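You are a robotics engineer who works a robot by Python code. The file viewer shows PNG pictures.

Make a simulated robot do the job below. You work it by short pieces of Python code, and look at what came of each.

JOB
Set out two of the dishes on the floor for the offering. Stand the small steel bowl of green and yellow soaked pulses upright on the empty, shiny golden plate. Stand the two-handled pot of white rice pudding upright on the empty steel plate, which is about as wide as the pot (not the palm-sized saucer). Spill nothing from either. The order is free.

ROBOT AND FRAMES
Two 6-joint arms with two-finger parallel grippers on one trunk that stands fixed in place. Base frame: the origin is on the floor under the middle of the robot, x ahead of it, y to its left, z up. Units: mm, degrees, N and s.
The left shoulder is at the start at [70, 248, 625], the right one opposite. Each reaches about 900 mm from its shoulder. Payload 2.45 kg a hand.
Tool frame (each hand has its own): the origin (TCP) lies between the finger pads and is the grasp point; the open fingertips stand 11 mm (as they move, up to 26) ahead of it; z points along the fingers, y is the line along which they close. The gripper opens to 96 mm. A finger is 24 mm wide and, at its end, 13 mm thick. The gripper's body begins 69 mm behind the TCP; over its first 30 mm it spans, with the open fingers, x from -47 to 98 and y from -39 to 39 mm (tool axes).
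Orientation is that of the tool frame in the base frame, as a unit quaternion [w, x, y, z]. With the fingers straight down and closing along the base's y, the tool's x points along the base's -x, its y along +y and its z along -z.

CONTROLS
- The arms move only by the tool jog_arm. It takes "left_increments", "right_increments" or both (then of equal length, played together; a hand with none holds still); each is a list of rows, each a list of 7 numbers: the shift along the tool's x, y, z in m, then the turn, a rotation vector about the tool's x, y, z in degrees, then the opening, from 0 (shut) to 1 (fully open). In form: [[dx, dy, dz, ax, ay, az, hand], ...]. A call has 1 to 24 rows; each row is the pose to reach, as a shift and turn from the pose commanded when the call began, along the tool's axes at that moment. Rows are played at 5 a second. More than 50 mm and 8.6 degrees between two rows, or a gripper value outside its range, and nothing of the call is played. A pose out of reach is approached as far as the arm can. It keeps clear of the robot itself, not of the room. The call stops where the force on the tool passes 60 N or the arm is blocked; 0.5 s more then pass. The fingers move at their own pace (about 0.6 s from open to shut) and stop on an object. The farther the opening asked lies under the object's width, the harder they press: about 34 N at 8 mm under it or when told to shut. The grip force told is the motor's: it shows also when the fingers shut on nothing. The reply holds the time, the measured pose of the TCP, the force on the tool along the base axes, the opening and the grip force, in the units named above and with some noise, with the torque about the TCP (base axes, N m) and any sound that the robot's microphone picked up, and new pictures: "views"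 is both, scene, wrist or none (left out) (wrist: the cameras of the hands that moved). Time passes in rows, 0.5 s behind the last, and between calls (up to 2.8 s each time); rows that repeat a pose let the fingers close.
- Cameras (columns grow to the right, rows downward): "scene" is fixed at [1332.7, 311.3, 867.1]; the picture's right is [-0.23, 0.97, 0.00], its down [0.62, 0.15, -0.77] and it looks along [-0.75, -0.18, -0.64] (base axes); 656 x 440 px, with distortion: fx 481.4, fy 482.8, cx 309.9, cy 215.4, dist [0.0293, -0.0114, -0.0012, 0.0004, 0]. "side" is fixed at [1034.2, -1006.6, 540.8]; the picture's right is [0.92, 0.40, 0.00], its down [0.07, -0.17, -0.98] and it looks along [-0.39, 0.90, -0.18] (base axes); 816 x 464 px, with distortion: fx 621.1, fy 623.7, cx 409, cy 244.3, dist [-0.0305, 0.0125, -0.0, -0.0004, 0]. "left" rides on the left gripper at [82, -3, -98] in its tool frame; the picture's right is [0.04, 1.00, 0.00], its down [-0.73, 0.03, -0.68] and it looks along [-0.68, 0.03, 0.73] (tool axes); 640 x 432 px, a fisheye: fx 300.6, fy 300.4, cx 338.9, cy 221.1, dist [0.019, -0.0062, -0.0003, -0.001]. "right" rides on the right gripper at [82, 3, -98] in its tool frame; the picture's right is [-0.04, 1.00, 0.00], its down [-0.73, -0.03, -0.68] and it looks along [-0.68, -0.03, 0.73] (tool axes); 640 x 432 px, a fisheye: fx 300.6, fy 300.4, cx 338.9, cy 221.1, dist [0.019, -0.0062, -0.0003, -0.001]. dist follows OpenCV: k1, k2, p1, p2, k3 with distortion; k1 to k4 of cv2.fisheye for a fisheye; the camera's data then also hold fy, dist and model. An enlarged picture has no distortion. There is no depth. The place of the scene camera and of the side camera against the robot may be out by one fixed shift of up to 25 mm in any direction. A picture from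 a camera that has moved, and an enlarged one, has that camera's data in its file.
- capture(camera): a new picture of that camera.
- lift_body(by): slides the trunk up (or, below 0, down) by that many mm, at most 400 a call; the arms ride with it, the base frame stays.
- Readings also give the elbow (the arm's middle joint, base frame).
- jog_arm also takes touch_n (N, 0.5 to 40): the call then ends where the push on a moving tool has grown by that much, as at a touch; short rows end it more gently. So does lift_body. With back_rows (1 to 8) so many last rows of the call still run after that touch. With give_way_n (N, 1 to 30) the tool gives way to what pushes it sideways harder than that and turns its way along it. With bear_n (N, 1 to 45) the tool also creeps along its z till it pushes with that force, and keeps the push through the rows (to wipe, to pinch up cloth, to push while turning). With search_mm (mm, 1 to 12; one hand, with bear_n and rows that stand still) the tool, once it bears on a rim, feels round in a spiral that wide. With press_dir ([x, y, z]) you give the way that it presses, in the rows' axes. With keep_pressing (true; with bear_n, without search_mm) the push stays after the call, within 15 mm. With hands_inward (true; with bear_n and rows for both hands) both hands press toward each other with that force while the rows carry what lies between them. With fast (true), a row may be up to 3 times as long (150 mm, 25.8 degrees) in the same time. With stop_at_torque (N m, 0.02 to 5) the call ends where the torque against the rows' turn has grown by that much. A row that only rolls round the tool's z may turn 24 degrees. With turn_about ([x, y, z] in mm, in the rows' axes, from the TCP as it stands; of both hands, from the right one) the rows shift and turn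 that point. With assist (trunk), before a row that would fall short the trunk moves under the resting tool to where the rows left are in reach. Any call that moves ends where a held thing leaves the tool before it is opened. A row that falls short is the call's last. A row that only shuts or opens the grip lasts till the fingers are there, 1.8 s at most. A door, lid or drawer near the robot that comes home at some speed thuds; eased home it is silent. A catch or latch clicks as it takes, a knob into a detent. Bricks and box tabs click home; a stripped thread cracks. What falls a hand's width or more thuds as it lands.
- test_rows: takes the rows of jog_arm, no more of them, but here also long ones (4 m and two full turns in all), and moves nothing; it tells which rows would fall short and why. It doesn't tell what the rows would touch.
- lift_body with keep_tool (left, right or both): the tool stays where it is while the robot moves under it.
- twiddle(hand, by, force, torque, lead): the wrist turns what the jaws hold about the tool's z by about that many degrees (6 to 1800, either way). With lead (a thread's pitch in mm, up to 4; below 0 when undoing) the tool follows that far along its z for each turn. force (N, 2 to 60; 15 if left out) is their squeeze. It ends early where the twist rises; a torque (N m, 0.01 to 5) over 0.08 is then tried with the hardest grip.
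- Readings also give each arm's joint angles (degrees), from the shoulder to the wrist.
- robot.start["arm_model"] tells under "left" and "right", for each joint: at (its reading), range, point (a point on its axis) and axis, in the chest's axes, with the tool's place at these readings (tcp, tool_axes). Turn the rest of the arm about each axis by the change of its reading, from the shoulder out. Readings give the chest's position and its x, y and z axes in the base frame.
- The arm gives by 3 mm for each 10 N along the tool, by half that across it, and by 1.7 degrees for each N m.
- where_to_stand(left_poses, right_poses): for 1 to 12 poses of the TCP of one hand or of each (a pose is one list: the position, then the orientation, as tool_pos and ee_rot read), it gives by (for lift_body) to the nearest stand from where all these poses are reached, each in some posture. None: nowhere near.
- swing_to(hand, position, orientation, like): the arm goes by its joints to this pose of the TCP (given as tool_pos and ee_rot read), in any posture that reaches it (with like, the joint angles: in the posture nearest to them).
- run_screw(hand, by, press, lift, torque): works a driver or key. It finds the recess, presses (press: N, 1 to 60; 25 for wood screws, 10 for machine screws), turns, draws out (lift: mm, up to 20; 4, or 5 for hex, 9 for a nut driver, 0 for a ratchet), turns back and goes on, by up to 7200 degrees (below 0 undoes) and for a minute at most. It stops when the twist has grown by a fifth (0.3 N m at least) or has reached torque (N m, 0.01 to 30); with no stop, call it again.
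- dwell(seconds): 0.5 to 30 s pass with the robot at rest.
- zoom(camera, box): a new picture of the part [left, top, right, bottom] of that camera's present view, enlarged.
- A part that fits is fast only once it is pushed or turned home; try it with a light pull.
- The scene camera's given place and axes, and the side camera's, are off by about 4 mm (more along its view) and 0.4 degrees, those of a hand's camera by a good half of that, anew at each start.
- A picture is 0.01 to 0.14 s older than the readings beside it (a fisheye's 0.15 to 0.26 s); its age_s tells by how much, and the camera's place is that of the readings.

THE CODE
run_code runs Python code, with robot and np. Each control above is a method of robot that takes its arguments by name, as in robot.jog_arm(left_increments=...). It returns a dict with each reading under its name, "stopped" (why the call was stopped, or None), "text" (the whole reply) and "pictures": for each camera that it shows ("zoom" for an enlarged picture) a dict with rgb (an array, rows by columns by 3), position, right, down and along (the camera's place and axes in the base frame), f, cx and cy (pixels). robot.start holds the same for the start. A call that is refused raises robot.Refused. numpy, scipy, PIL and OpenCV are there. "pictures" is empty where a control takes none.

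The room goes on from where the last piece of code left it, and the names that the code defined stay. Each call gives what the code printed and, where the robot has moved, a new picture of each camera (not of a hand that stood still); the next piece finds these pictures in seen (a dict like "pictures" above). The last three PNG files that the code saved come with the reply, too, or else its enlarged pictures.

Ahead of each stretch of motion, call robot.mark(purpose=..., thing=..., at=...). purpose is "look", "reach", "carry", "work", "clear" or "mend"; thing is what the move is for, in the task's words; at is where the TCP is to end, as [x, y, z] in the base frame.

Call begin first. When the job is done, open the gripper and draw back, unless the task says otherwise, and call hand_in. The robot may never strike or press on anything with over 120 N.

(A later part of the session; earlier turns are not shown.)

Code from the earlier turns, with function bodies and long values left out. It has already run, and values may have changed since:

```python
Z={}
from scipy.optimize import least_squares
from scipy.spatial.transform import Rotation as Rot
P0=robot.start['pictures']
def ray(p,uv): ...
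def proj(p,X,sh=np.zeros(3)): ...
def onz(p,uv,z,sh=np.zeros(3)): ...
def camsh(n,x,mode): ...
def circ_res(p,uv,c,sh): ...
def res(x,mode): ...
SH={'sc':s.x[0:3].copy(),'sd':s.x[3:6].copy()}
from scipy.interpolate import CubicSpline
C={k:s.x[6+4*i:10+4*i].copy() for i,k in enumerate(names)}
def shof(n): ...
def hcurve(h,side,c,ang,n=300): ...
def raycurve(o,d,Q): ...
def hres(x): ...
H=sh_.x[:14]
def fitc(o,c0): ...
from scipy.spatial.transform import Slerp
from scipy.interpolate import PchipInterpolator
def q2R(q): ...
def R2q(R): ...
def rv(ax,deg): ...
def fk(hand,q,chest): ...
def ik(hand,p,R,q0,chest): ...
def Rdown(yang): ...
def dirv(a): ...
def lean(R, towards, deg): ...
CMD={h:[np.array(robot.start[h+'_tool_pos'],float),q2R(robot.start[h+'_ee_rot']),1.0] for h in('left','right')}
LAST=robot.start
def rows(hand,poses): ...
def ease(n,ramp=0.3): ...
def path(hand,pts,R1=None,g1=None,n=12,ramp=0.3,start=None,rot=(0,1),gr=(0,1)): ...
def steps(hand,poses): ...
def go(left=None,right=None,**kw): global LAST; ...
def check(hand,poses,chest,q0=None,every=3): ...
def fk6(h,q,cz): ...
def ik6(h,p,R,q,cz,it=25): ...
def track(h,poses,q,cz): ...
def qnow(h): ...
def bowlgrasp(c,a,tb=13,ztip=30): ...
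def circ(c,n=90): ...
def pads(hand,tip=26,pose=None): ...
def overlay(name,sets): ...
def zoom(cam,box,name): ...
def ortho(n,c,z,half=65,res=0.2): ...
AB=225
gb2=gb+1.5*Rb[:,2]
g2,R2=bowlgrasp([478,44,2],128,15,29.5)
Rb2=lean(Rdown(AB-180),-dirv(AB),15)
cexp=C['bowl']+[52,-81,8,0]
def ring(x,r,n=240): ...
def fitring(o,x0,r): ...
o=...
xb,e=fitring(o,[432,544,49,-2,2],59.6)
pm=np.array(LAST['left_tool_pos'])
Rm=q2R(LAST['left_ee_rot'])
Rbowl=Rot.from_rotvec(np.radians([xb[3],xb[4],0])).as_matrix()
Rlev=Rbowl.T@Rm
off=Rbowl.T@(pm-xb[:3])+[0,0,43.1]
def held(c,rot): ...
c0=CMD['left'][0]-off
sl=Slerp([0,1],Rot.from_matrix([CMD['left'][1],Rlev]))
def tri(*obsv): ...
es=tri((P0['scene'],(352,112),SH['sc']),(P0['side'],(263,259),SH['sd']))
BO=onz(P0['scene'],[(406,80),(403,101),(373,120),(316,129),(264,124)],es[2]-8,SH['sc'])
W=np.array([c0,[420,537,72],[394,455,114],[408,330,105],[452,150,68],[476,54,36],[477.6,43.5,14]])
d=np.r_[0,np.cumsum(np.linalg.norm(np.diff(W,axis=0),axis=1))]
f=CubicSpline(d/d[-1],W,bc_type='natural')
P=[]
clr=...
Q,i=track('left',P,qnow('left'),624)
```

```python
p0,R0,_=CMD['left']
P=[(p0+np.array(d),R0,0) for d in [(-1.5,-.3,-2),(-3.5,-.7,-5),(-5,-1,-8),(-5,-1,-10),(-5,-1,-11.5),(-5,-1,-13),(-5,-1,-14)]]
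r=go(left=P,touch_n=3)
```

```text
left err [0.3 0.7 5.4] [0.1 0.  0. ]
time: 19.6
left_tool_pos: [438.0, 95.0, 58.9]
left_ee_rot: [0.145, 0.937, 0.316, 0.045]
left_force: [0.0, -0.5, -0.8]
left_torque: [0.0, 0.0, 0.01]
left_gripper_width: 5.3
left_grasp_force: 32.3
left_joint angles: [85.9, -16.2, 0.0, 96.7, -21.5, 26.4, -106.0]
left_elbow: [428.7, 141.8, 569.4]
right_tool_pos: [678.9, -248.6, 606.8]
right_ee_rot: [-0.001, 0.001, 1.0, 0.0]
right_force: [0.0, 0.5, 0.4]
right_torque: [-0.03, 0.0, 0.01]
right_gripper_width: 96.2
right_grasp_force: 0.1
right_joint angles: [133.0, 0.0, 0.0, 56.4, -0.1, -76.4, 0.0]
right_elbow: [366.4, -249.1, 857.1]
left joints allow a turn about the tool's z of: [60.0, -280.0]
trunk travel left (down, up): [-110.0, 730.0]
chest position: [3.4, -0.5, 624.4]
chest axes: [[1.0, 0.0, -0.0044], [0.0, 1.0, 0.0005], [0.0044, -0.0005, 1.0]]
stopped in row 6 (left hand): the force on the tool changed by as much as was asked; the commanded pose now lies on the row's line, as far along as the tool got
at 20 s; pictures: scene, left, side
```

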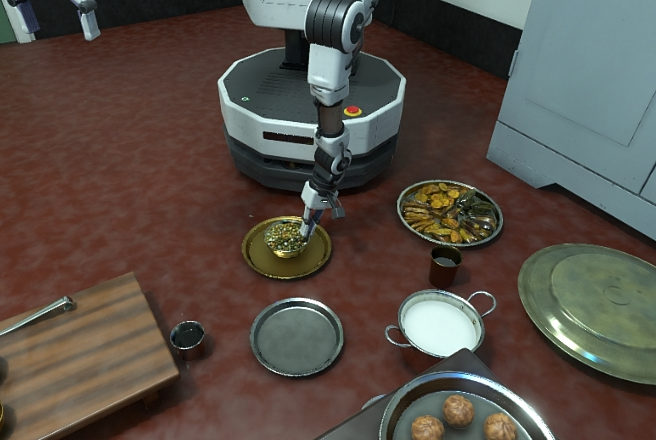

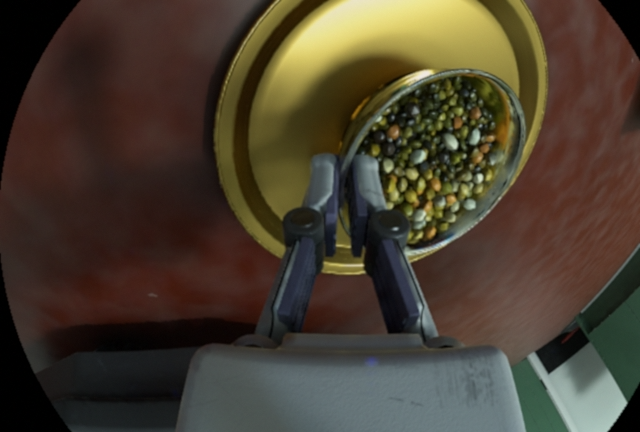

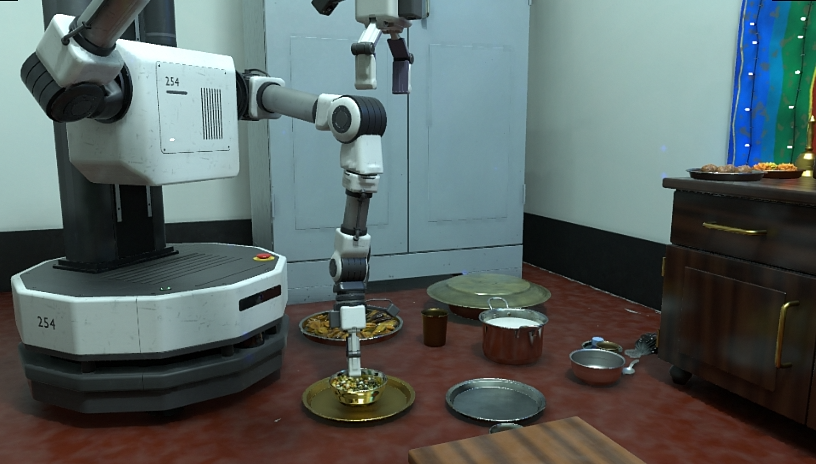

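```python
HC=hcurve(H,1,np.zeros(2),0,241)   # handle centre line: r, t, z
def Lgrip(c,ang,dz=0,r=100.,ztcp=113.):
    # ang: direction of the left handle; pads on the two legs of the loop
    return np.array([c[0],c[1],0.])+r*dirv(ang)+[0,0,ztcp+dz],Rdown(ang-90)
def Rgrip(c,ang,dz=0,phi=42,beta=60,depth=17,flip=1):
    T=np.gradient(HC,axis=0); T/=np.linalg.norm(T,axis=1,keepdims=True)
    nrm=np.degrees(np.arctan2(T[:,0],-T[:,1]))   # outward normal's angle
    i=np.argmin(np.abs(nrm+phi)+1000*(HC[:,0]<100))
    d=dirv(-phi); z=-(np.sin(np.radians(beta))*d+np.cos(np.radians(beta))*np.array([0,0,1.]))
    x=T[i]-(T[i]@z)*z; x=flip*x/np.linalg.norm(x)
    R=np.c_[x,np.cross(z,x),z]; p=HC[i]-(25.5-depth)*z
    M=rv([0,0,1],ang-180)
    return np.array([c[0],c[1],dz])+M@p,M@R
cp=np.array([702.8,426.3]); cs=np.array([735,139.])
stR=[CMD['right'][0]+[0,0,-110],CMD['right'][1],1]
for phi,beta in((42,60),(42,68),(50,60),(50,55),(35,68)):
  for c1,a1 in(((585,265),128),((600,285),125),((585,265),120)):
    g,R=Rgrip(c1,a1,0,phi,beta)
    PA=path('right',[g-70*R[:,2],g],R,.3,n=20,start=stR,rot=(0,.8))
    QA,iA=track('right',PA,qnow('right'),514.3)
    out=[]
    for a2 in (108,102):
        PB=[(*Rgrip(np.array(c1)*(1-u)+cs*u,a1*(1-u)+a2*u,4*u+min(30,300*min(u,1-u)),phi,beta),0) for u in np.linspace(0,1,21)]
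        QB,iB=track('right',PB,QA[-1],514.3); out.append((a2,iB['err'],iB['marg'][1:3],QB[-1].round().tolist()))
    print(phi,beta,c1,a1,QA[-1].round(),iA['err'],iA['marg'],iA['step'],iA['min6']); print('      ',out)
q=np.array([94,25,47,-3,-47,-75.])
for c,a,dz in((cp,127.8,60),(cp,127.8,0),((585,265),125,0),(cs,108,30),(cs,108,4),(cs,102,4)):
    q,e,_=ik6('left',*Lgrip(c,a,dz),q,514.3); print(c,a,dz,q.round(),round(e,1))
```

```text
42 60 (585, 265) 128 [ 80. -20.  37.  81. -50. -44.] 0.2 [37.0, 3.0, 35.0, 76.0, 39.0, 114.0] 10 49
       [(108, np.float64(0.1), [3.0, 25.0], [77.0, -9.0, 27.0, 82.0, -46.0, -35.0]), (102, np.float64(0.1), [3.0, 40.0], [85.0, -10.0, 46.0, 100.0, -42.0, -52.0])]
42 60 (600, 285) 125 [ 78. -22.  32.  80. -47. -39.] 0.1 [37.0, 1.0, 30.0, 73.0, 39.0, 115.0] 10 47
       [(108, np.float64(0.1), [1.0, 25.0], [77.0, -9.0, 27.0, 82.0, -46.0, -35.0]), (102, np.float64(0.1), [1.0, 36.0], [85.0, -10.0, 46.0, 100.0, -42.0, -52.0])]
42 60 (585, 265) 120 [ 87. -23.  56. 102. -46. -60.] 0.2 [35.0, 0.0, 54.0, 59.0, 40.0, 102.0] 13 43
       [(108, np.float64(0.2), [1.0, 25.0], [77.0, -9.0, 27.0, 82.0, -46.0, -35.0]), (102, np.float64(0.1), [1.0, 44.0], [85.0, -10.0, 46.0, 100.0, -42.0, -52.0])]
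42 68 (585, 265) 128 [ 75. -19.  31.  85. -56. -47.] 0.1 [37.0, 4.0, 29.0, 73.0, 39.0, 110.0] 11 49
       [(108, np.float64(0.1), [4.0, 17.0], [71.0, -8.0, 19.0, 88.0, -51.0, -39.0]), (102, np.float64(0.1), [4.0, 36.0], [81.0, -9.0, 43.0, 107.0, -48.0, -59.0])]
42 68 (600, 285) 125 [ 72. -20.  25.  85. -52. -43.] 0.1 [37.0, 3.0, 23.0, 69.0, 40.0, 109.0] 11 48
       [(108, np.float64(0.1), [3.0, 17.0], [71.0, -8.0, 19.0, 88.0, -51.0, -39.0]), (102, np.float64(0.1), [3.0, 32.0], [81.0, -9.0, 43.0, 107.0, -48.0, -59.0])]
42 68 (585, 265) 120 [ 84. -21.  53. 106. -53. -66.] 0.2 [36.0, 2.0, 51.0, 56.0, 40.0, 97.0] 14 43
       [(108, np.float64(0.2), [3.0, 17.0], [71.0, -8.0, 19.0, 88.0, -51.0, -39.0]), (102, np.float64(0.1), [2.0, 41.0], [81.0, -9.0, 43.0, 107.0, -48.0, -59.0])]
50 60 (585, 265) 128 [ 85. -22.  50.  98. -45. -58.] 0.1 [36.0, 1.0, 48.0, 61.0, 40.0, 103.0] 12 43
       [(108, np.float64(0.1), [1.0, 41.0], [84.0, -11.0, 43.0, 101.0, -40.0, -53.0]), (102, np.float64(0.1), [1.0, 52.0], [88.0, -12.0, 55.0, 118.0, -38.0, -66.0])]
50 60 (600, 285) 125 [ 84. -24.  46.  99. -41. -56.] 0.1 [36.0, -1.0, 44.0, 56.0, 40.0, 103.0] 13 41
       [(108, np.float64(0.1), [-1.0, 41.0], [84.0, -11.0, 43.0, 101.0, -40.0, -53.0]), (102, np.float64(0.1), [-1.0, 49.0], [88.0, -12.0, 55.0, 118.0, -38.0, -66.0])]
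50 60 (585, 265) 120 [ 90. -25.  64. 118. -44. -72.] 0.2 [34.0, -2.0, 48.0, 42.0, 40.0, 92.0] 16 38
       [(108, np.float64(0.2), [-2.0, 41.0], [84.0, -11.0, 43.0, 101.0, -40.0, -53.0]), (102, np.float64(0.1), [-2.0, 53.0], [88.0, -12.0, 55.0, 118.0, -38.0, -66.0])]
50 55 (585, 265) 128 [ 87. -24.  51.  93. -41. -52.] 0.1 [36.0, -1.0, 49.0, 64.0, 39.0, 108.0] 12 41
       [(108, np.float64(0.1), [-0.0, 42.0], [85.0, -11.0, 44.0, 93.0, -36.0, -45.0]), (102, np.float64(0.1), [-1.0, 53.0], [89.0, -13.0, 55.0, 112.0, -33.0, -59.0])]
50 55 (600, 285) 125 [ 86. -25.  47.  93. -38. -49.] 0.1 [36.0, -2.0, 45.0, 60.0, 39.0, 109.0] 12 38
       [(108, np.float64(0.1), [-2.0, 42.0], [85.0, -11.0, 44.0, 93.0, -36.0, -45.0]), (102, np.float64(0.1), [-2.0, 49.0], [89.0, -13.0, 55.0, 112.0, -33.0, -59.0])]
50 55 (585, 265) 120 [ 92. -26.  64. 114. -39. -67.] 0.2 [34.0, -3.0, 49.0, 45.0, 40.0, 97.0] 15 39
       [(108, np.float64(0.2), [-3.0, 42.0], [85.0, -11.0, 44.0, 93.0, -36.0, -45.0]), (102, np.float64(0.1), [-3.0, 53.0], [89.0, -13.0, 55.0, 112.0, -33.0, -59.0])]
35 68 (585, 265) 128 [ 60. -17.  -2.  66. -65. -24.] 15.5 [38.0, 6.0, -4.0, 85.0, 39.0, 123.0] 15 56
       [(108, np.float64(19.6), [6.0, -1.0], [65.0, -6.0, 3.0, 76.0, -57.0, -25.0]), (102, np.float64(15.9), [6.0, -20.0], [59.0, -7.0, -7.0, 75.0, -54.0, -19.0])]
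35 68 (600, 285) 125 [ 73. -19.  24.  78. -56. -38.] 21.4 [38.0, 4.0, 7.0, 82.0, 39.0, 122.0] 15 54
       [(108, np.float64(21.8), [4.0, 2.0], [73.0, -6.0, 21.0, 83.0, -56.0, -36.0]), (102, np.float64(21.8), [4.0, 15.0], [75.0, -7.0, 28.0, 92.0, -52.0, -43.0])]
35 68 (585, 265) 120 [ 79. -19.  42.  92. -56. -53.] 0.1 [37.0, 4.0, 40.0, 69.0, 40.0, 108.0] 11 48
       [(108, np.float64(20.5), [4.0, -2.0], [70.0, -6.0, 15.0, 81.0, -56.0, -32.0]), (102, np.float64(0.1), [4.0, 26.0], [75.0, -7.0, 28.0, 92.0, -52.0, -43.0])]
[702.8 426.3] 127.8 60 [104.  26.  54.  -8. -48. -72.] 0.2
[702.8 426.3] 127.8 0 [ 94.  25.  47.  -2. -47. -75.] 0.1
(585, 265) 125 0 [111.  15.  96. -21. -15. -49.] 0.0
[735. 139.] 108 30 [ 97.  -1.  47.   0. -50. -71.] 0.1
[735. 139.] 108 4 [ 93.  -1.  43.   0. -50. -71.] 0.0
[735. 139.] 102 4 [ 90.  -1.  37.  -0. -53. -77.] 0.0
at 20 s; pictures: none, as the robot has not moved
```

```python
p0,R0,_=CMD['left']
gl,Rl=Lgrip(cp,127.8)
PO=[(p0,R0,.09),(p0,R0,.15),(p0,R0,.17)]
pr=p0-50*R0[:,2]
qa,e,_=ik6('left',pr,R0,qnow('left'),624.3); print(qa.round(),e)
qb,e,_=ik6('left',gl+[0,0,160],Rl,[104,26,54,-8,-48,-72],624.3); print(qb.round(),e)
q0,e,_=ik6('left',p0,R0,qnow('left'),624.3)
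qm,e,_=ik6('left',p0-25*R0[:,2],R0,qnow('left'),624.3)
fq=PchipInterpolator([0,.05,.10,1],[q0,qm,qa,qb])
PT=[]
for u in ease(21,.35):
    a,b,_,_=fk6('left',fq(u),624.3); b=Rot.from_matrix(b).as_matrix()
    PT.append((a,b,.17+(.78-.17)*np.clip((u-.2)/.6,0,1))); print(a.round(),fq(u).round(),(R0.T@(a-p0)).round())
PT[-1]=(gl+[0,0,160],Rl,.78)
print(steps('left',PT))
print(robot.test_rows(left_increments=rows('left',PO+PT))['text'])
```

```text
[  93.  -17.  106.  -24.   29. -104.] 0.028966361831013285
[102.  26.  53.  -7. -48. -73.] 0.000887192179431486
[438.  95.  59.] [  86.  -16.   96.  -22.   26. -105.] [ 0. -0. -1.]
[437.  96.  63.] [  87.  -16.   97.  -22.   26. -105.] [ 0. -0. -4.]
[436.  98.  72.] [  88.  -16.   99.  -23.   27. -105.] [ -0.   0. -14.]
[432. 103.  89.] [  91.  -16.  103.  -23.   28. -104.] [ -0.  -0. -32.]
[431. 107. 108.] [  93.  -17.  106.  -24.   29. -103.] [  2.   2. -51.]
[443. 109. 116.] [  95.  -16.  106.  -24.   29. -102.] [ 12.   9. -57.]
[455. 116. 124.] [  96.  -16.  106.  -24.   28. -100.] [ 26.  14. -64.]
[468. 127. 131.] [ 97. -14. 106. -23.  26. -98.] [ 43.  15. -71.]
[482. 142. 136.] [ 98. -12. 105. -23.  23. -96.] [ 63.  13. -78.]
[498. 162. 142.] [ 99. -10. 103. -22.  19. -94.] [ 88.   9. -85.]
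[516. 187. 147.] [100.  -7. 100. -21.  14. -92.] [118.   2. -92.]
[537. 218. 153.] [101.  -3.  97. -20.   8. -89.] [ 153.   -7. -102.]
[561. 255. 161.] [101.   1.  92. -19.   0. -87.] [ 193.  -19. -115.]
[585. 299. 173.] [102.   6.  86. -17.  -8. -84.] [ 239.  -35. -133.]
[608. 349. 191.] [102.  11.  78. -14. -18. -81.] [ 288.  -55. -158.]
[625. 400. 213.] [102.  16.  70. -12. -28. -78.] [ 332.  -77. -188.]
[635. 445. 236.] [102.  20.  63. -10. -36. -76.] [ 367.  -98. -219.]
[640. 478. 255.] [102.  23.  58.  -8. -43. -74.] [ 391. -114. -245.]
[641. 497. 267.] [102.  25.  54.  -7. -46. -73.] [ 403. -125. -261.]
[641. 504. 272.] [102.  26.  53.  -7. -48. -73.] [ 408. -129. -267.]
[642. 505. 273.] [102.  26.  53.  -7. -48. -73.] [ 409. -129. -268.]
(np.float64(58.2), np.float64(11.1))
every row is in reach
at 20 s; pictures: scene, side
```

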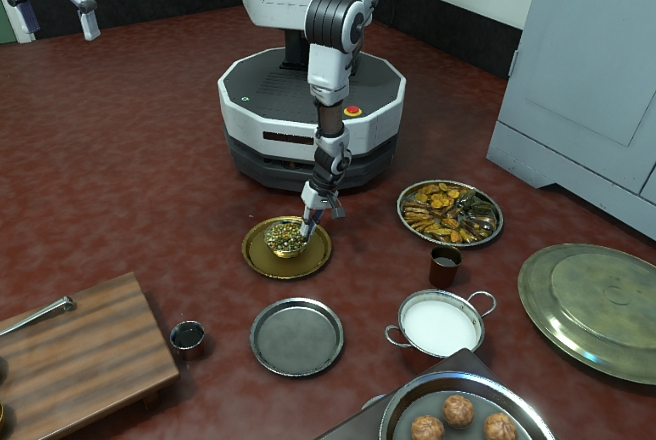

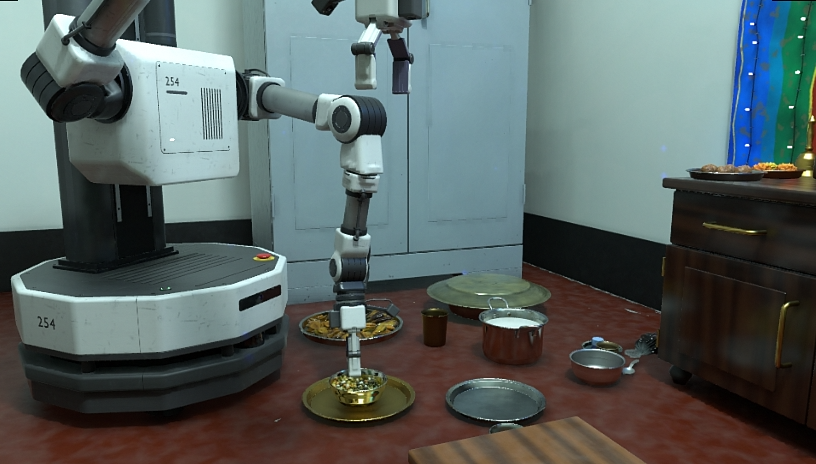

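```python
robot.mark(purpose='clear',thing='small steel bowl of soaked pulses',at=pr.round().tolist())
r=go(left=[(p0,R0,.10),(p0,R0,.16),(p0,R0,.16)]+path('left',[pr],R0,.16,n=5,start=(p0,R0,.16),ramp=.45))
print('---')
if not r['stopped'] and abs(r['left_force'][2])<1.6:
    qa=ik6('left',pr,R0,qnow('left'),624.3)[0]
    U=np.linspace(0,1,200); F=[fk6('left',qa+(qb-qa)*u,624.3)[:2] for u in U]
    L=np.r_[0,np.cumsum([max(np.linalg.norm(a[0]-b[0])/50,np.degrees(Rot.from_matrix(a[1].T@b[1]).magnitude())/8.6) for a,b in zip(F,F[1:])])]
    PT=[]
    for w in ease(18,.25):
        u=np.interp(w*L[-1],L,U); a,b,_,_=fk6('left',qa+(qb-qa)*u,624.3)
        PT.append((a,Rot.from_matrix(b).as_matrix(),.16+(.76-.16)*np.clip((w-.1)/.7,0,1)))
    PT[-1]=(gl+[0,0,160],Rl,.76)
    print(steps('left',PT),[p.round().tolist() for p,_,_ in PT[::3]])
    t=robot.test_rows(left_increments=rows('left',PT))['text']; print(t)
    if 'short' not in t:
        robot.mark(purpose='reach',thing='left handle of the two-handled pot of rice pudding',at=gl.round().tolist())
        r=go(left=PT)
```

```text
left err [-0.   1.   0.8] [0.1 0.  0. ]
time: 21.7
left_tool_pos: [429.2, 108.2, 107.4]
left_ee_rot: [0.144, 0.937, 0.316, 0.045]
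left_force: [0.3, -0.4, 0.9]
left_torque: [0.0, 0.02, -0.01]
left_gripper_width: 14.6
left_grasp_force: 0.0
left_joint angles: [93.4, -16.7, 0.0, 106.7, -23.3, 29.7, -104.0]
left_elbow: [432.3, 138.8, 613.8]
right_tool_pos: [678.9, -248.5, 606.9]
right_ee_rot: [-0.001, 0.001, 1.0, 0.0]
right_force: [-0.9, -0.2, 0.0]
right_torque: [0.0, 0.02, 0.03]
right_gripper_width: 96.2
right_grasp_force: 0.0
right_joint angles: [133.0, 0.0, 0.0, 56.4, -0.1, -76.5, 0.0]
right_elbow: [366.4, -249.1, 857.1]
left joints allow a turn about the tool's z of: [60.0, -270.0]
trunk travel left (down, up): [-110.0, 730.0]
chest position: [3.4, -0.5, 624.4]
chest axes: [[1.0, 0.0, -0.0044], [0.0, 1.0, 0.0005], [0.0044, -0.0005, 1.0]]
---
(np.float64(40.2), np.float64(7.0)) [[431.0, 108.0, 107.0], [486.0, 150.0, 109.0], [565.0, 236.0, 130.0], [617.0, 328.0, 168.0], [642.0, 422.0, 218.0], [643.0, 497.0, 267.0]]
every row is in reach
left err [-1.3  0.9 -0.4] [-0.1  0.1 -0.1]
time: 25.5
left_tool_pos: [640.2, 506.2, 272.6]
left_ee_rot: [0.0, 0.441, 0.898, -0.001]
left_force: [0.1, 0.3, -0.3]
left_torque: [0.01, 0.02, 0.01]
left_gripper_width: 72.2
left_grasp_force: 0.0
left_joint angles: [103.1, 26.3, 0.0, 54.6, -7.7, -47.1, -72.8]
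left_elbow: [406.7, 414.0, 670.3]
right_tool_pos: [678.5, -247.5, 608.3]
right_ee_rot: [-0.001, 0.001, 1.0, -0.001]
right_force: [-0.3, 0.3, 0.2]
right_torque: [-0.01, 0.01, 0.0]
right_gripper_width: 96.2
right_grasp_force: 0.1
right_joint angles: [133.0, 0.0, 0.0, 56.5, -0.1, -76.4, 0.0]
right_elbow: [366.4, -249.1, 857.1]
left joints allow a turn about the tool's z of: [100.0, -240.0]
trunk travel left (down, up): [-110.0, 730.0]
chest position: [3.1, 0.1, 624.9]
chest axes: [[1.0, 0.0, -0.0048], [0.0, 1.0, -0.0011], [0.0048, 0.0011, 1.0]]
at 26 s; pictures: scene, left, side
```

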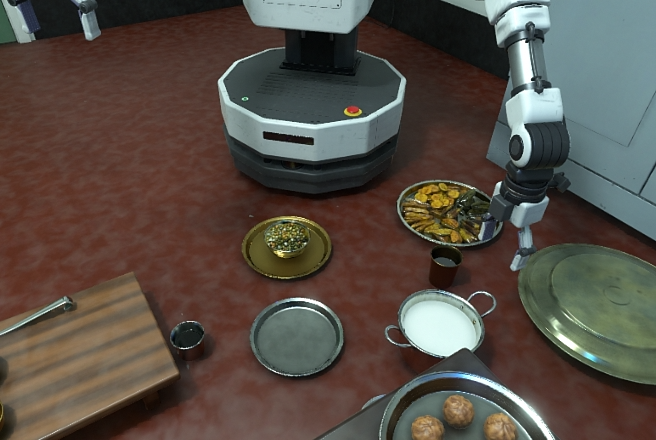

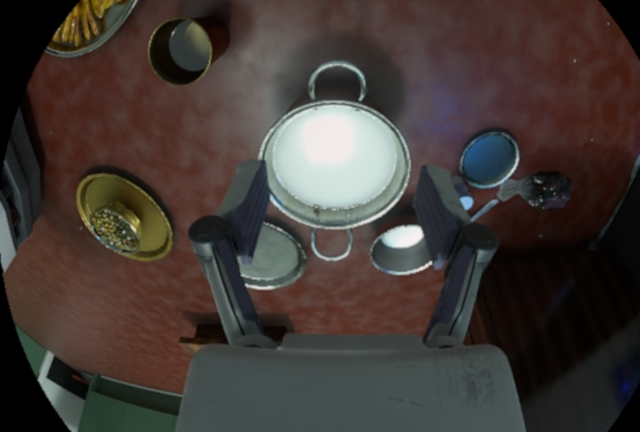

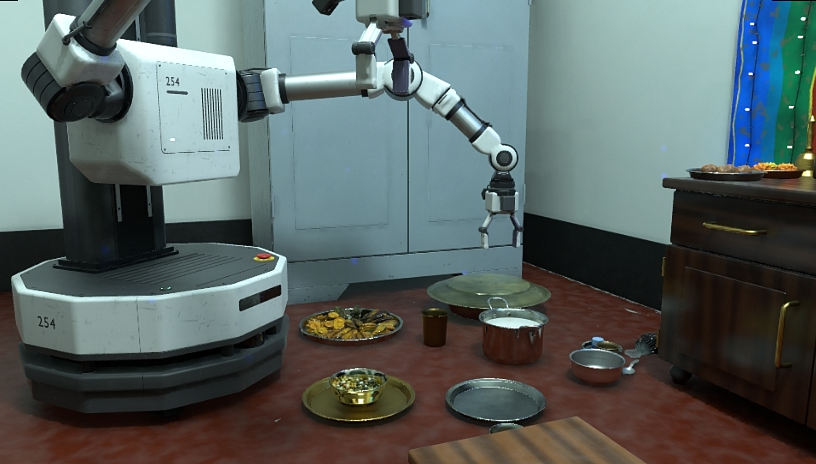

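```python
zoom('left',[225,50,445,270],'l_p1')
r=robot.lift_body(by=-110); LAST=r; print(r['text'])
for h in CMD: CMD[h][0]=CMD[h][0]+[0,0,-110]
zoom('left',[205,60,465,320],'l_p2'); zoom('scene',[375,245,545,365],'sc_p2')
def potsets(c,ang,dz=0):
    c=np.array(c,float)
    return [(circ([c[0],c[1],97.5+dz,84.1]),(255,0,0))]+[(hcurve(H,sd,c,np.radians(ang),25)+[0,0,dz],(255,0,0)) for sd in(1,-1)]
for n in('l_p1','l_p2','sc_p2'): overlay(n,potsets(cp,127.8)+[(pads('left',20),(0,255,0))])
```

```text
time: 27.4
left_tool_pos: [641.2, 506.1, 163.3]
left_ee_rot: [0.0, 0.441, 0.898, 0.0]
left_force: [0.1, 0.0, -1.0]
left_torque: [-0.01, -0.01, 0.0]
left_gripper_width: 72.2
left_grasp_force: 0.0
left_joint angles: [103.1, 26.2, 0.0, 54.4, -7.7, -47.3, -72.7]
left_elbow: [402.4, 415.8, 563.0]
right_tool_pos: [678.7, -248.9, 499.2]
right_ee_rot: [-0.001, 0.001, 1.0, -0.001]
right_force: [0.0, -0.3, -0.5]
right_torque: [0.0, -0.01, -0.01]
right_gripper_width: 96.2
right_grasp_force: 0.1
right_joint angles: [133.1, 0.0, 0.0, 56.4, -0.1, -76.5, 0.0]
right_elbow: [366.2, -248.4, 753.2]
trunk travel left (down, up): [0.0, 840.0]
chest position: [2.6, -0.6, 515.7]
chest axes: [[1.0, 0.0, -0.0047], [0.0, 1.0, -0.001], [0.0047, 0.001, 1.0]]
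at 27 s; pictures: scene, right, left, side, l_p1.png, l_p2.png, sc_p2.png
```

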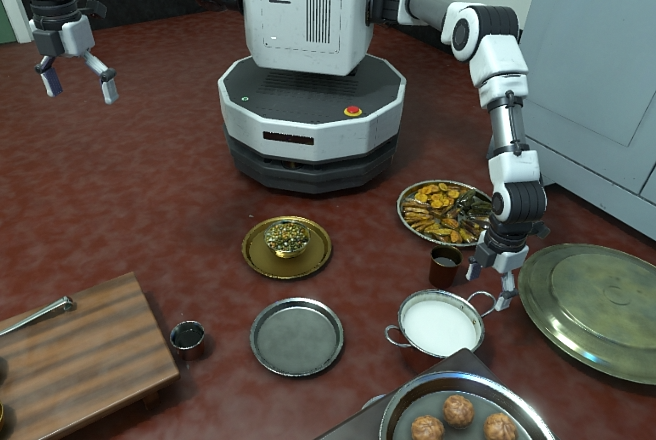

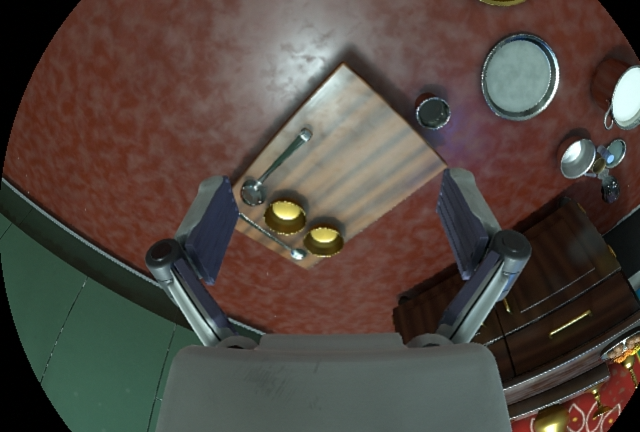

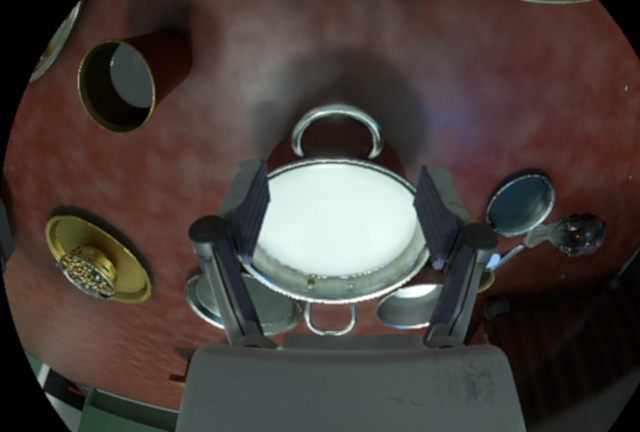

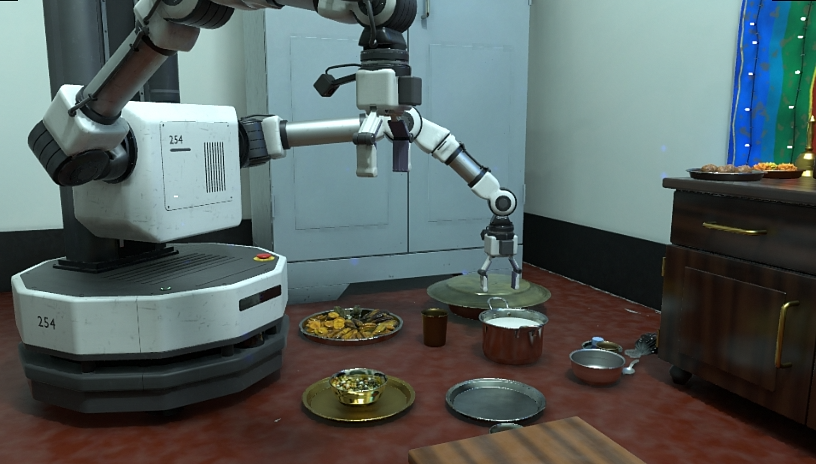

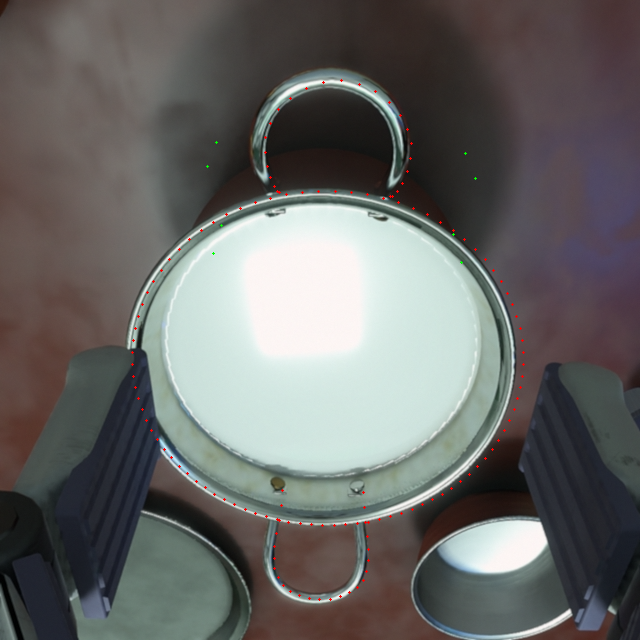

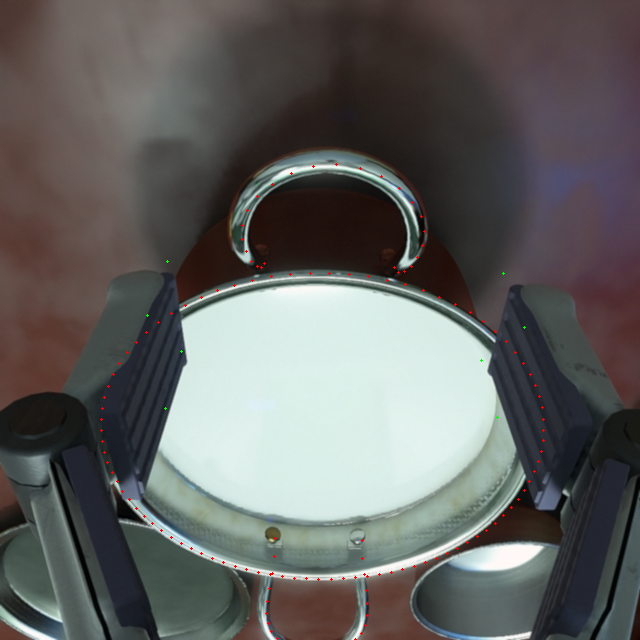

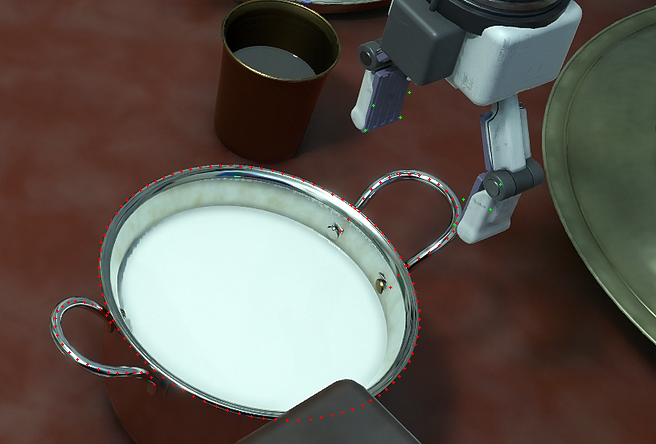

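```python
cp=np.array([702.0,425.5])
gl,Rl=Lgrip(cp,127.6,r=100.5,ztcp=111)
robot.mark(purpose='reach',thing='left handle of the two-handled pot of rice pudding',at=gl.round().tolist())
P=path('left',[gl],Rl,.76,n=6,ramp=.45)+[(gl,Rl,.66),(gl,Rl,.58),(gl,Rl,.50),(gl,Rl,.40),(gl,Rl,.40)]
r=go(left=P)
zoom('left',[215,80,465,330],'l_p3'); zoom('scene',[425,255,525,335],'sc_p3'); zoom('side',[455,270,575,375],'sd_p3')
for n in('l_p3','sc_p3','sd_p3'): overlay(n,potsets(cp,127.6))
```

```text
left err [-1.9 -0.1  0.6] [-0.2  0.1 -0.1]
time: 30.4
left_tool_pos: [638.8, 505.0, 111.6]
left_ee_rot: [0.0, 0.442, 0.897, -0.002]
left_force: [-1.6, -1.3, 0.6]
left_mean force: [-1.6, -0.78, 0.49]
left_torque: [0.28, -0.37, -0.14]
left_gripper_width: 53.3
left_grasp_force: 33.5
left_joint angles: [95.0, 25.2, 0.0, 48.2, -2.5, -46.1, -75.8]
left_elbow: [412.5, 408.3, 518.3]
right_tool_pos: [678.8, -247.7, 498.7]
right_ee_rot: [-0.001, 0.001, 1.0, -0.001]
right_force: [0.2, 0.0, -0.3]
right_mean force: [-0.01, 0.0, -0.19]
right_torque: [0.0, 0.02, 0.02]
right_gripper_width: 96.2
right_grasp_force: 0.1
right_joint angles: [133.1, 0.0, 0.0, 56.4, -0.1, -76.5, 0.0]
right_elbow: [366.8, -246.8, 748.8]
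left joints allow a turn about the tool's z of: [90.0, -240.0]
trunk travel left (down, up): [0.0, 840.0]
chest position: [2.7, -0.5, 515.6]
chest axes: [[1.0, 0.0, -0.0049], [0.0, 1.0, -0.0011], [0.0049, 0.0011, 1.0]]
at 30 s; pictures: scene, left, side, l_p3.png, sc_p3.png, sd_p3.png
```

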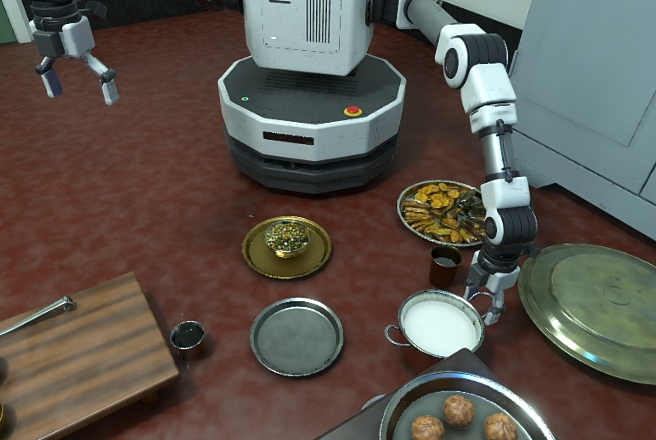

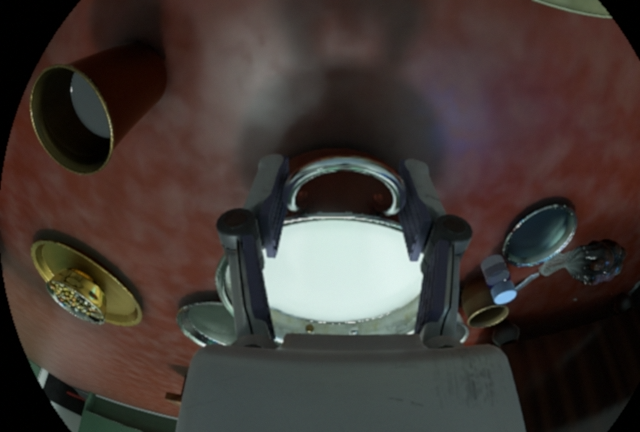

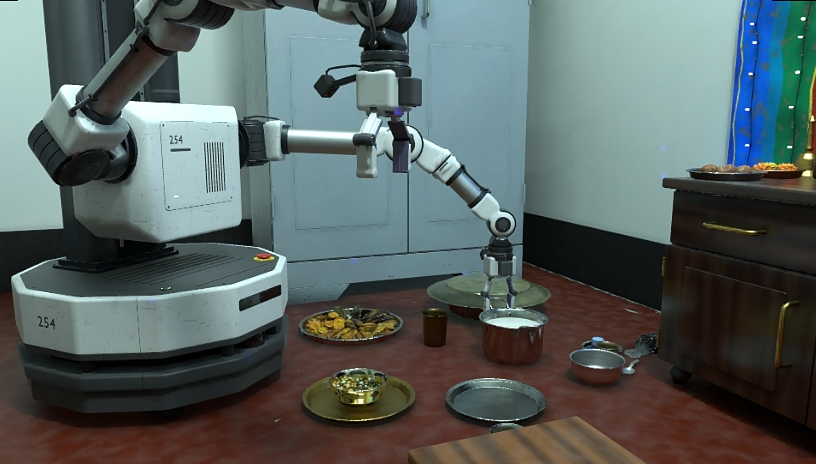

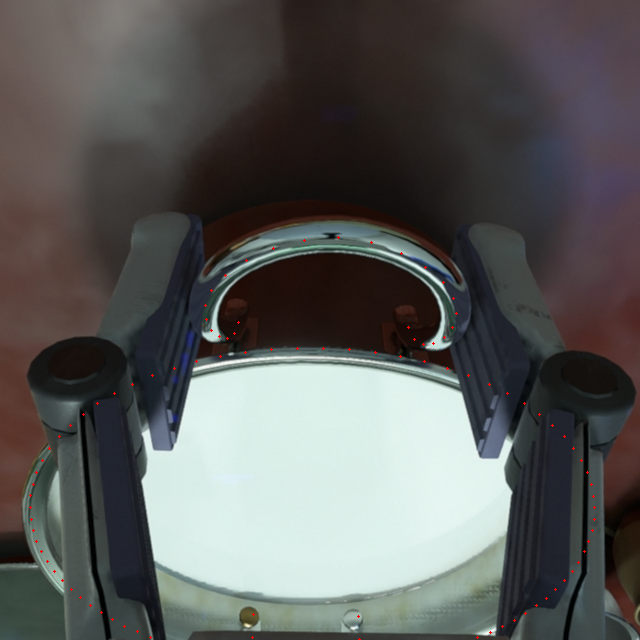

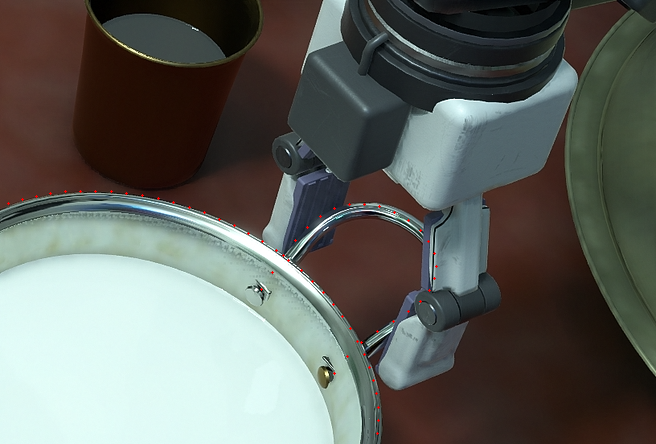

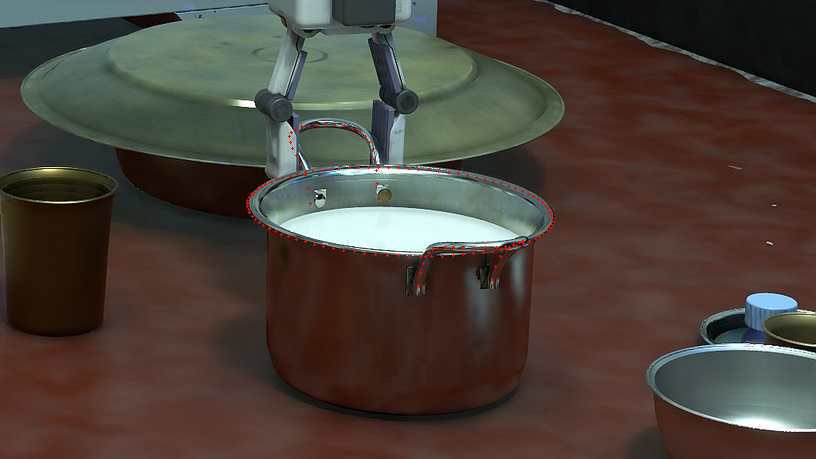

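```python
c1=np.array([578,250.]); a1=125.
LG=lambda c,a,dz=0:Lgrip(c,a,dz,r=100.5,ztcp=111)
full=path('left',[LG(c1,a1,1)[0]],LG(c1,a1)[1],.40,n=24)
print(track('left',full,qnow('left'),515.3)[1], robot.test_rows(left_increments=rows('left',full))['text'])
robot.mark(purpose='carry',thing='two-handled pot of rice pudding (slide it into reach of both hands)',at=LG(c1,a1,1)[0].round().tolist())
cm=cp+(c1-cp)*0.2
P=path('left',[LG(cm,127.1,1)[0]],LG(cm,127.1)[1],.40,n=8,ramp=.45)
r=go(left=P)
zoom('left',[215,80,465,330],'l_p4'); zoom('scene',[360,240,520,360],'sc_p4'); zoom('side',[435,270,565,380],'sd_p4')
for n in('l_p4','sc_p4','sd_p4'): overlay(n,potsets(cm,127.1))
```

```text
{'err': np.float64(0.2), 'marg': [59.0, 36.0, 45.0, 142.0, 68.0, 97.0], 'step': 4, 'min6': 13, 'ward': 470} every row is in reach
left err [-0.7  1.9  0. ] [-0.1 -0.4  0.9]
time: 32.2
left_tool_pos: [615.9, 472.5, 112.0]
left_ee_rot: [0.003, 0.438, 0.899, 0.001]
left_force: [-0.1, 5.2, 0.3]
left_torque: [-0.01, -0.06, 0.36]
left_gripper_width: 53.3
left_grasp_force: 33.1
left_joint angles: [101.2, 24.3, 0.0, 63.4, -7.3, -36.5, -70.1]
left_elbow: [411.7, 405.5, 550.2]
right_tool_pos: [678.8, -247.5, 498.8]
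right_ee_rot: [-0.001, 0.001, 1.0, -0.001]
right_force: [0.2, -0.3, -0.6]
right_torque: [0.0, -0.02, 0.05]
right_gripper_width: 96.2
right_grasp_force: 0.1
right_joint angles: [133.1, 0.0, 0.0, 56.4, -0.1, -76.5, 0.0]
right_elbow: [366.8, -246.8, 748.8]
left joints allow a turn about the tool's z of: [100.0, -240.0]
trunk travel left (down, up): [0.0, 840.0]
chest position: [2.8, -0.5, 515.7]
chest axes: [[1.0, 0.0002, -0.005], [-0.0002, 1.0, -0.0012], [0.005, 0.0012, 1.0]]
at 32 s; pictures: scene, left, side, l_p4.png, sc_p4.png, sd_p4.png
```

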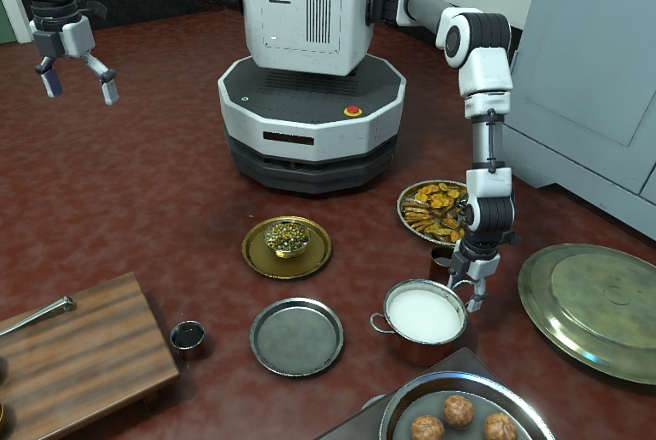

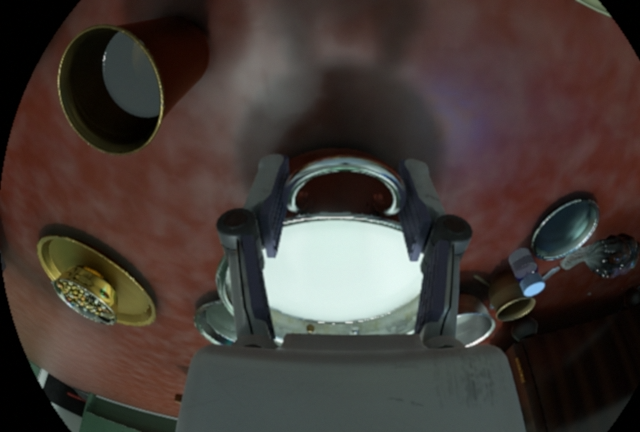

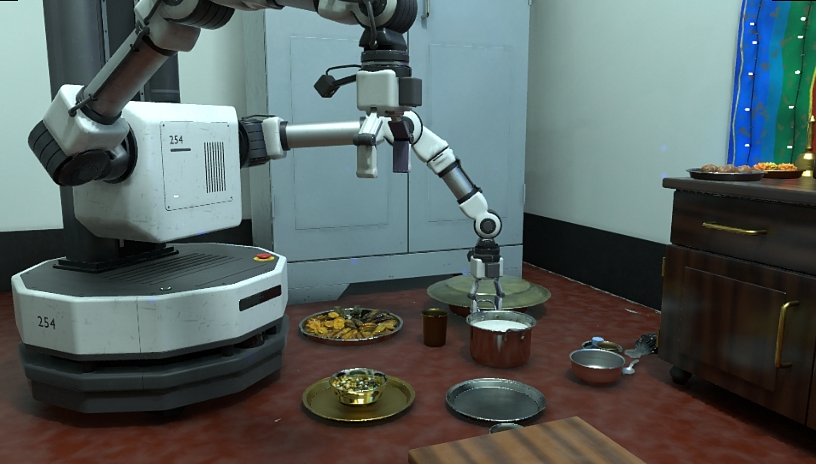

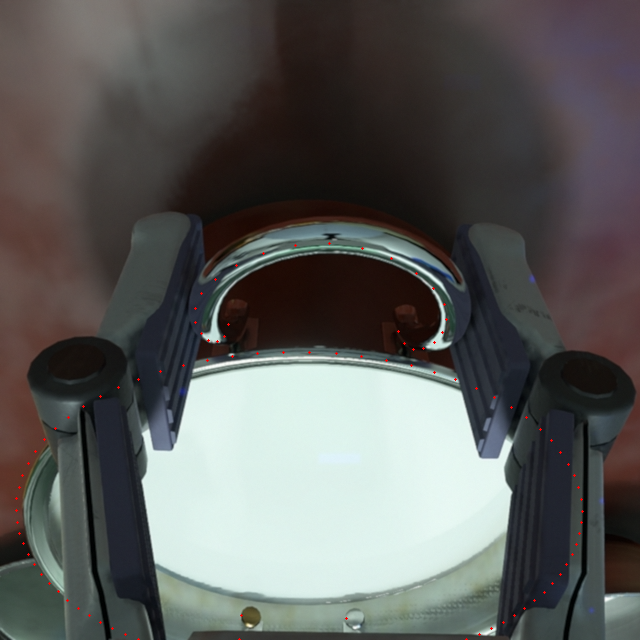

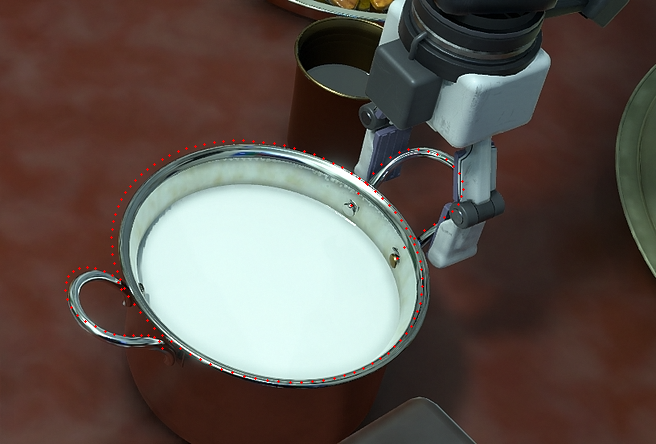

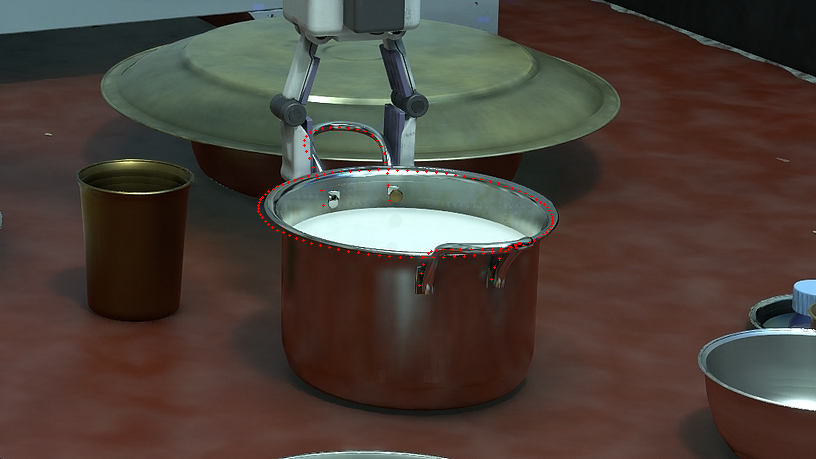

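```python
PHI,BETA=42,65
gr_,Rr=Rgrip(c1,a1+.5,0,PHI,BETA)
PL=path('left',[LG(c1+[-1,-2],a1-1,1)[0]],LG(c1,a1-1)[1],.40,n=22,ramp=.3)
PR=path('right',[gr_-55*Rr[:,2]],Rr,.30,n=22,ramp=.35,rot=(0,.95),gr=(.1,.8))
print(steps('left',PL),steps('right',PR),PR[-1][0].round(),gr_.round())
Q,i=track('right',PR+[(gr_,Rr,0)],qnow('right'),515.5); print(Q[-1].round(),i)
t=robot.test_rows(left_increments=rows('left',PL+PL[-1:]),right_increments=rows('right',PR+[(gr_,Rr,.3)]))['text']; print(t)
if 'short' not in t:
    robot.mark(purpose='carry',thing='two-handled pot of rice pudding (slide it into reach of both hands)',at=PL[-1][0].round().tolist())
    r=go(left=PL,right=PR)
    zoom('right',[215,40,465,290],'r_p5'); zoom('scene',[275,230,435,350],'sc_p5'); zoom('side',[375,285,505,395],'sd_p5')
    for n in('r_p5','sc_p5','sd_p5'): overlay(n,potsets(c1,a1+.5)+[(pads('right'),(0,255,0))])
```

```text
(np.float64(11.0), np.float64(0.2)) (np.float64(34.5), np.float64(4.8)) [626.  88. 140.] [631. 138. 117.]
[ 83. -19.  47.  94. -53. -57.] {'err': np.float64(0.2), 'marg': [38.0, 4.0, 45.0, 68.0, 39.0, 107.0], 'step': 13, 'min6': 49, 'ward': 827}
every row is in reach
left err [-0.9  1.1 -0.7] [-0.  -0.5  0.9]
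right err [-1.7  1.1  0.6] [-0.1  0.1 -0.1]
time: 37.7
left_tool_pos: [519.9, 332.4, 111.3]
left_ee_rot: [0.004, 0.463, 0.887, 0.002]
left_force: [0.9, 2.6, 0.7]
left_torque: [0.0, -0.09, 0.36]
left_gripper_width: 53.3
left_grasp_force: 33.2
left_joint angles: [111.2, 13.5, 0.0, 99.3, -24.3, -11.8, -44.0]
left_elbow: [423.1, 335.7, 619.5]
right_tool_pos: [623.9, 89.1, 140.7]
right_ee_rot: [0.063, -0.003, 0.844, 0.533]
right_force: [-0.5, 0.5, -0.1]
right_torque: [0.0, -0.02, 0.02]
right_gripper_width: 27.2
right_grasp_force: 0.0
right_joint angles: [90.9, -15.9, 0.0, 62.3, 97.2, -57.8, -65.6]
right_elbow: [432.4, -145.2, 489.4]
left joints allow a turn about the tool's z of: [130.0, -220.0]
right joints allow a turn about the tool's z of: [230.0, -100.0]
trunk travel left (down, up): [0.0, 840.0]
chest position: [2.8, -0.4, 515.6]
chest axes: [[1.0, 0.0, -0.0051], [0.0, 1.0, -0.0015], [0.0051, 0.0015, 1.0]]
at 38 s; pictures: scene, right, left, side, r_p5.png, sc_p5.png, sd_p5.png
```

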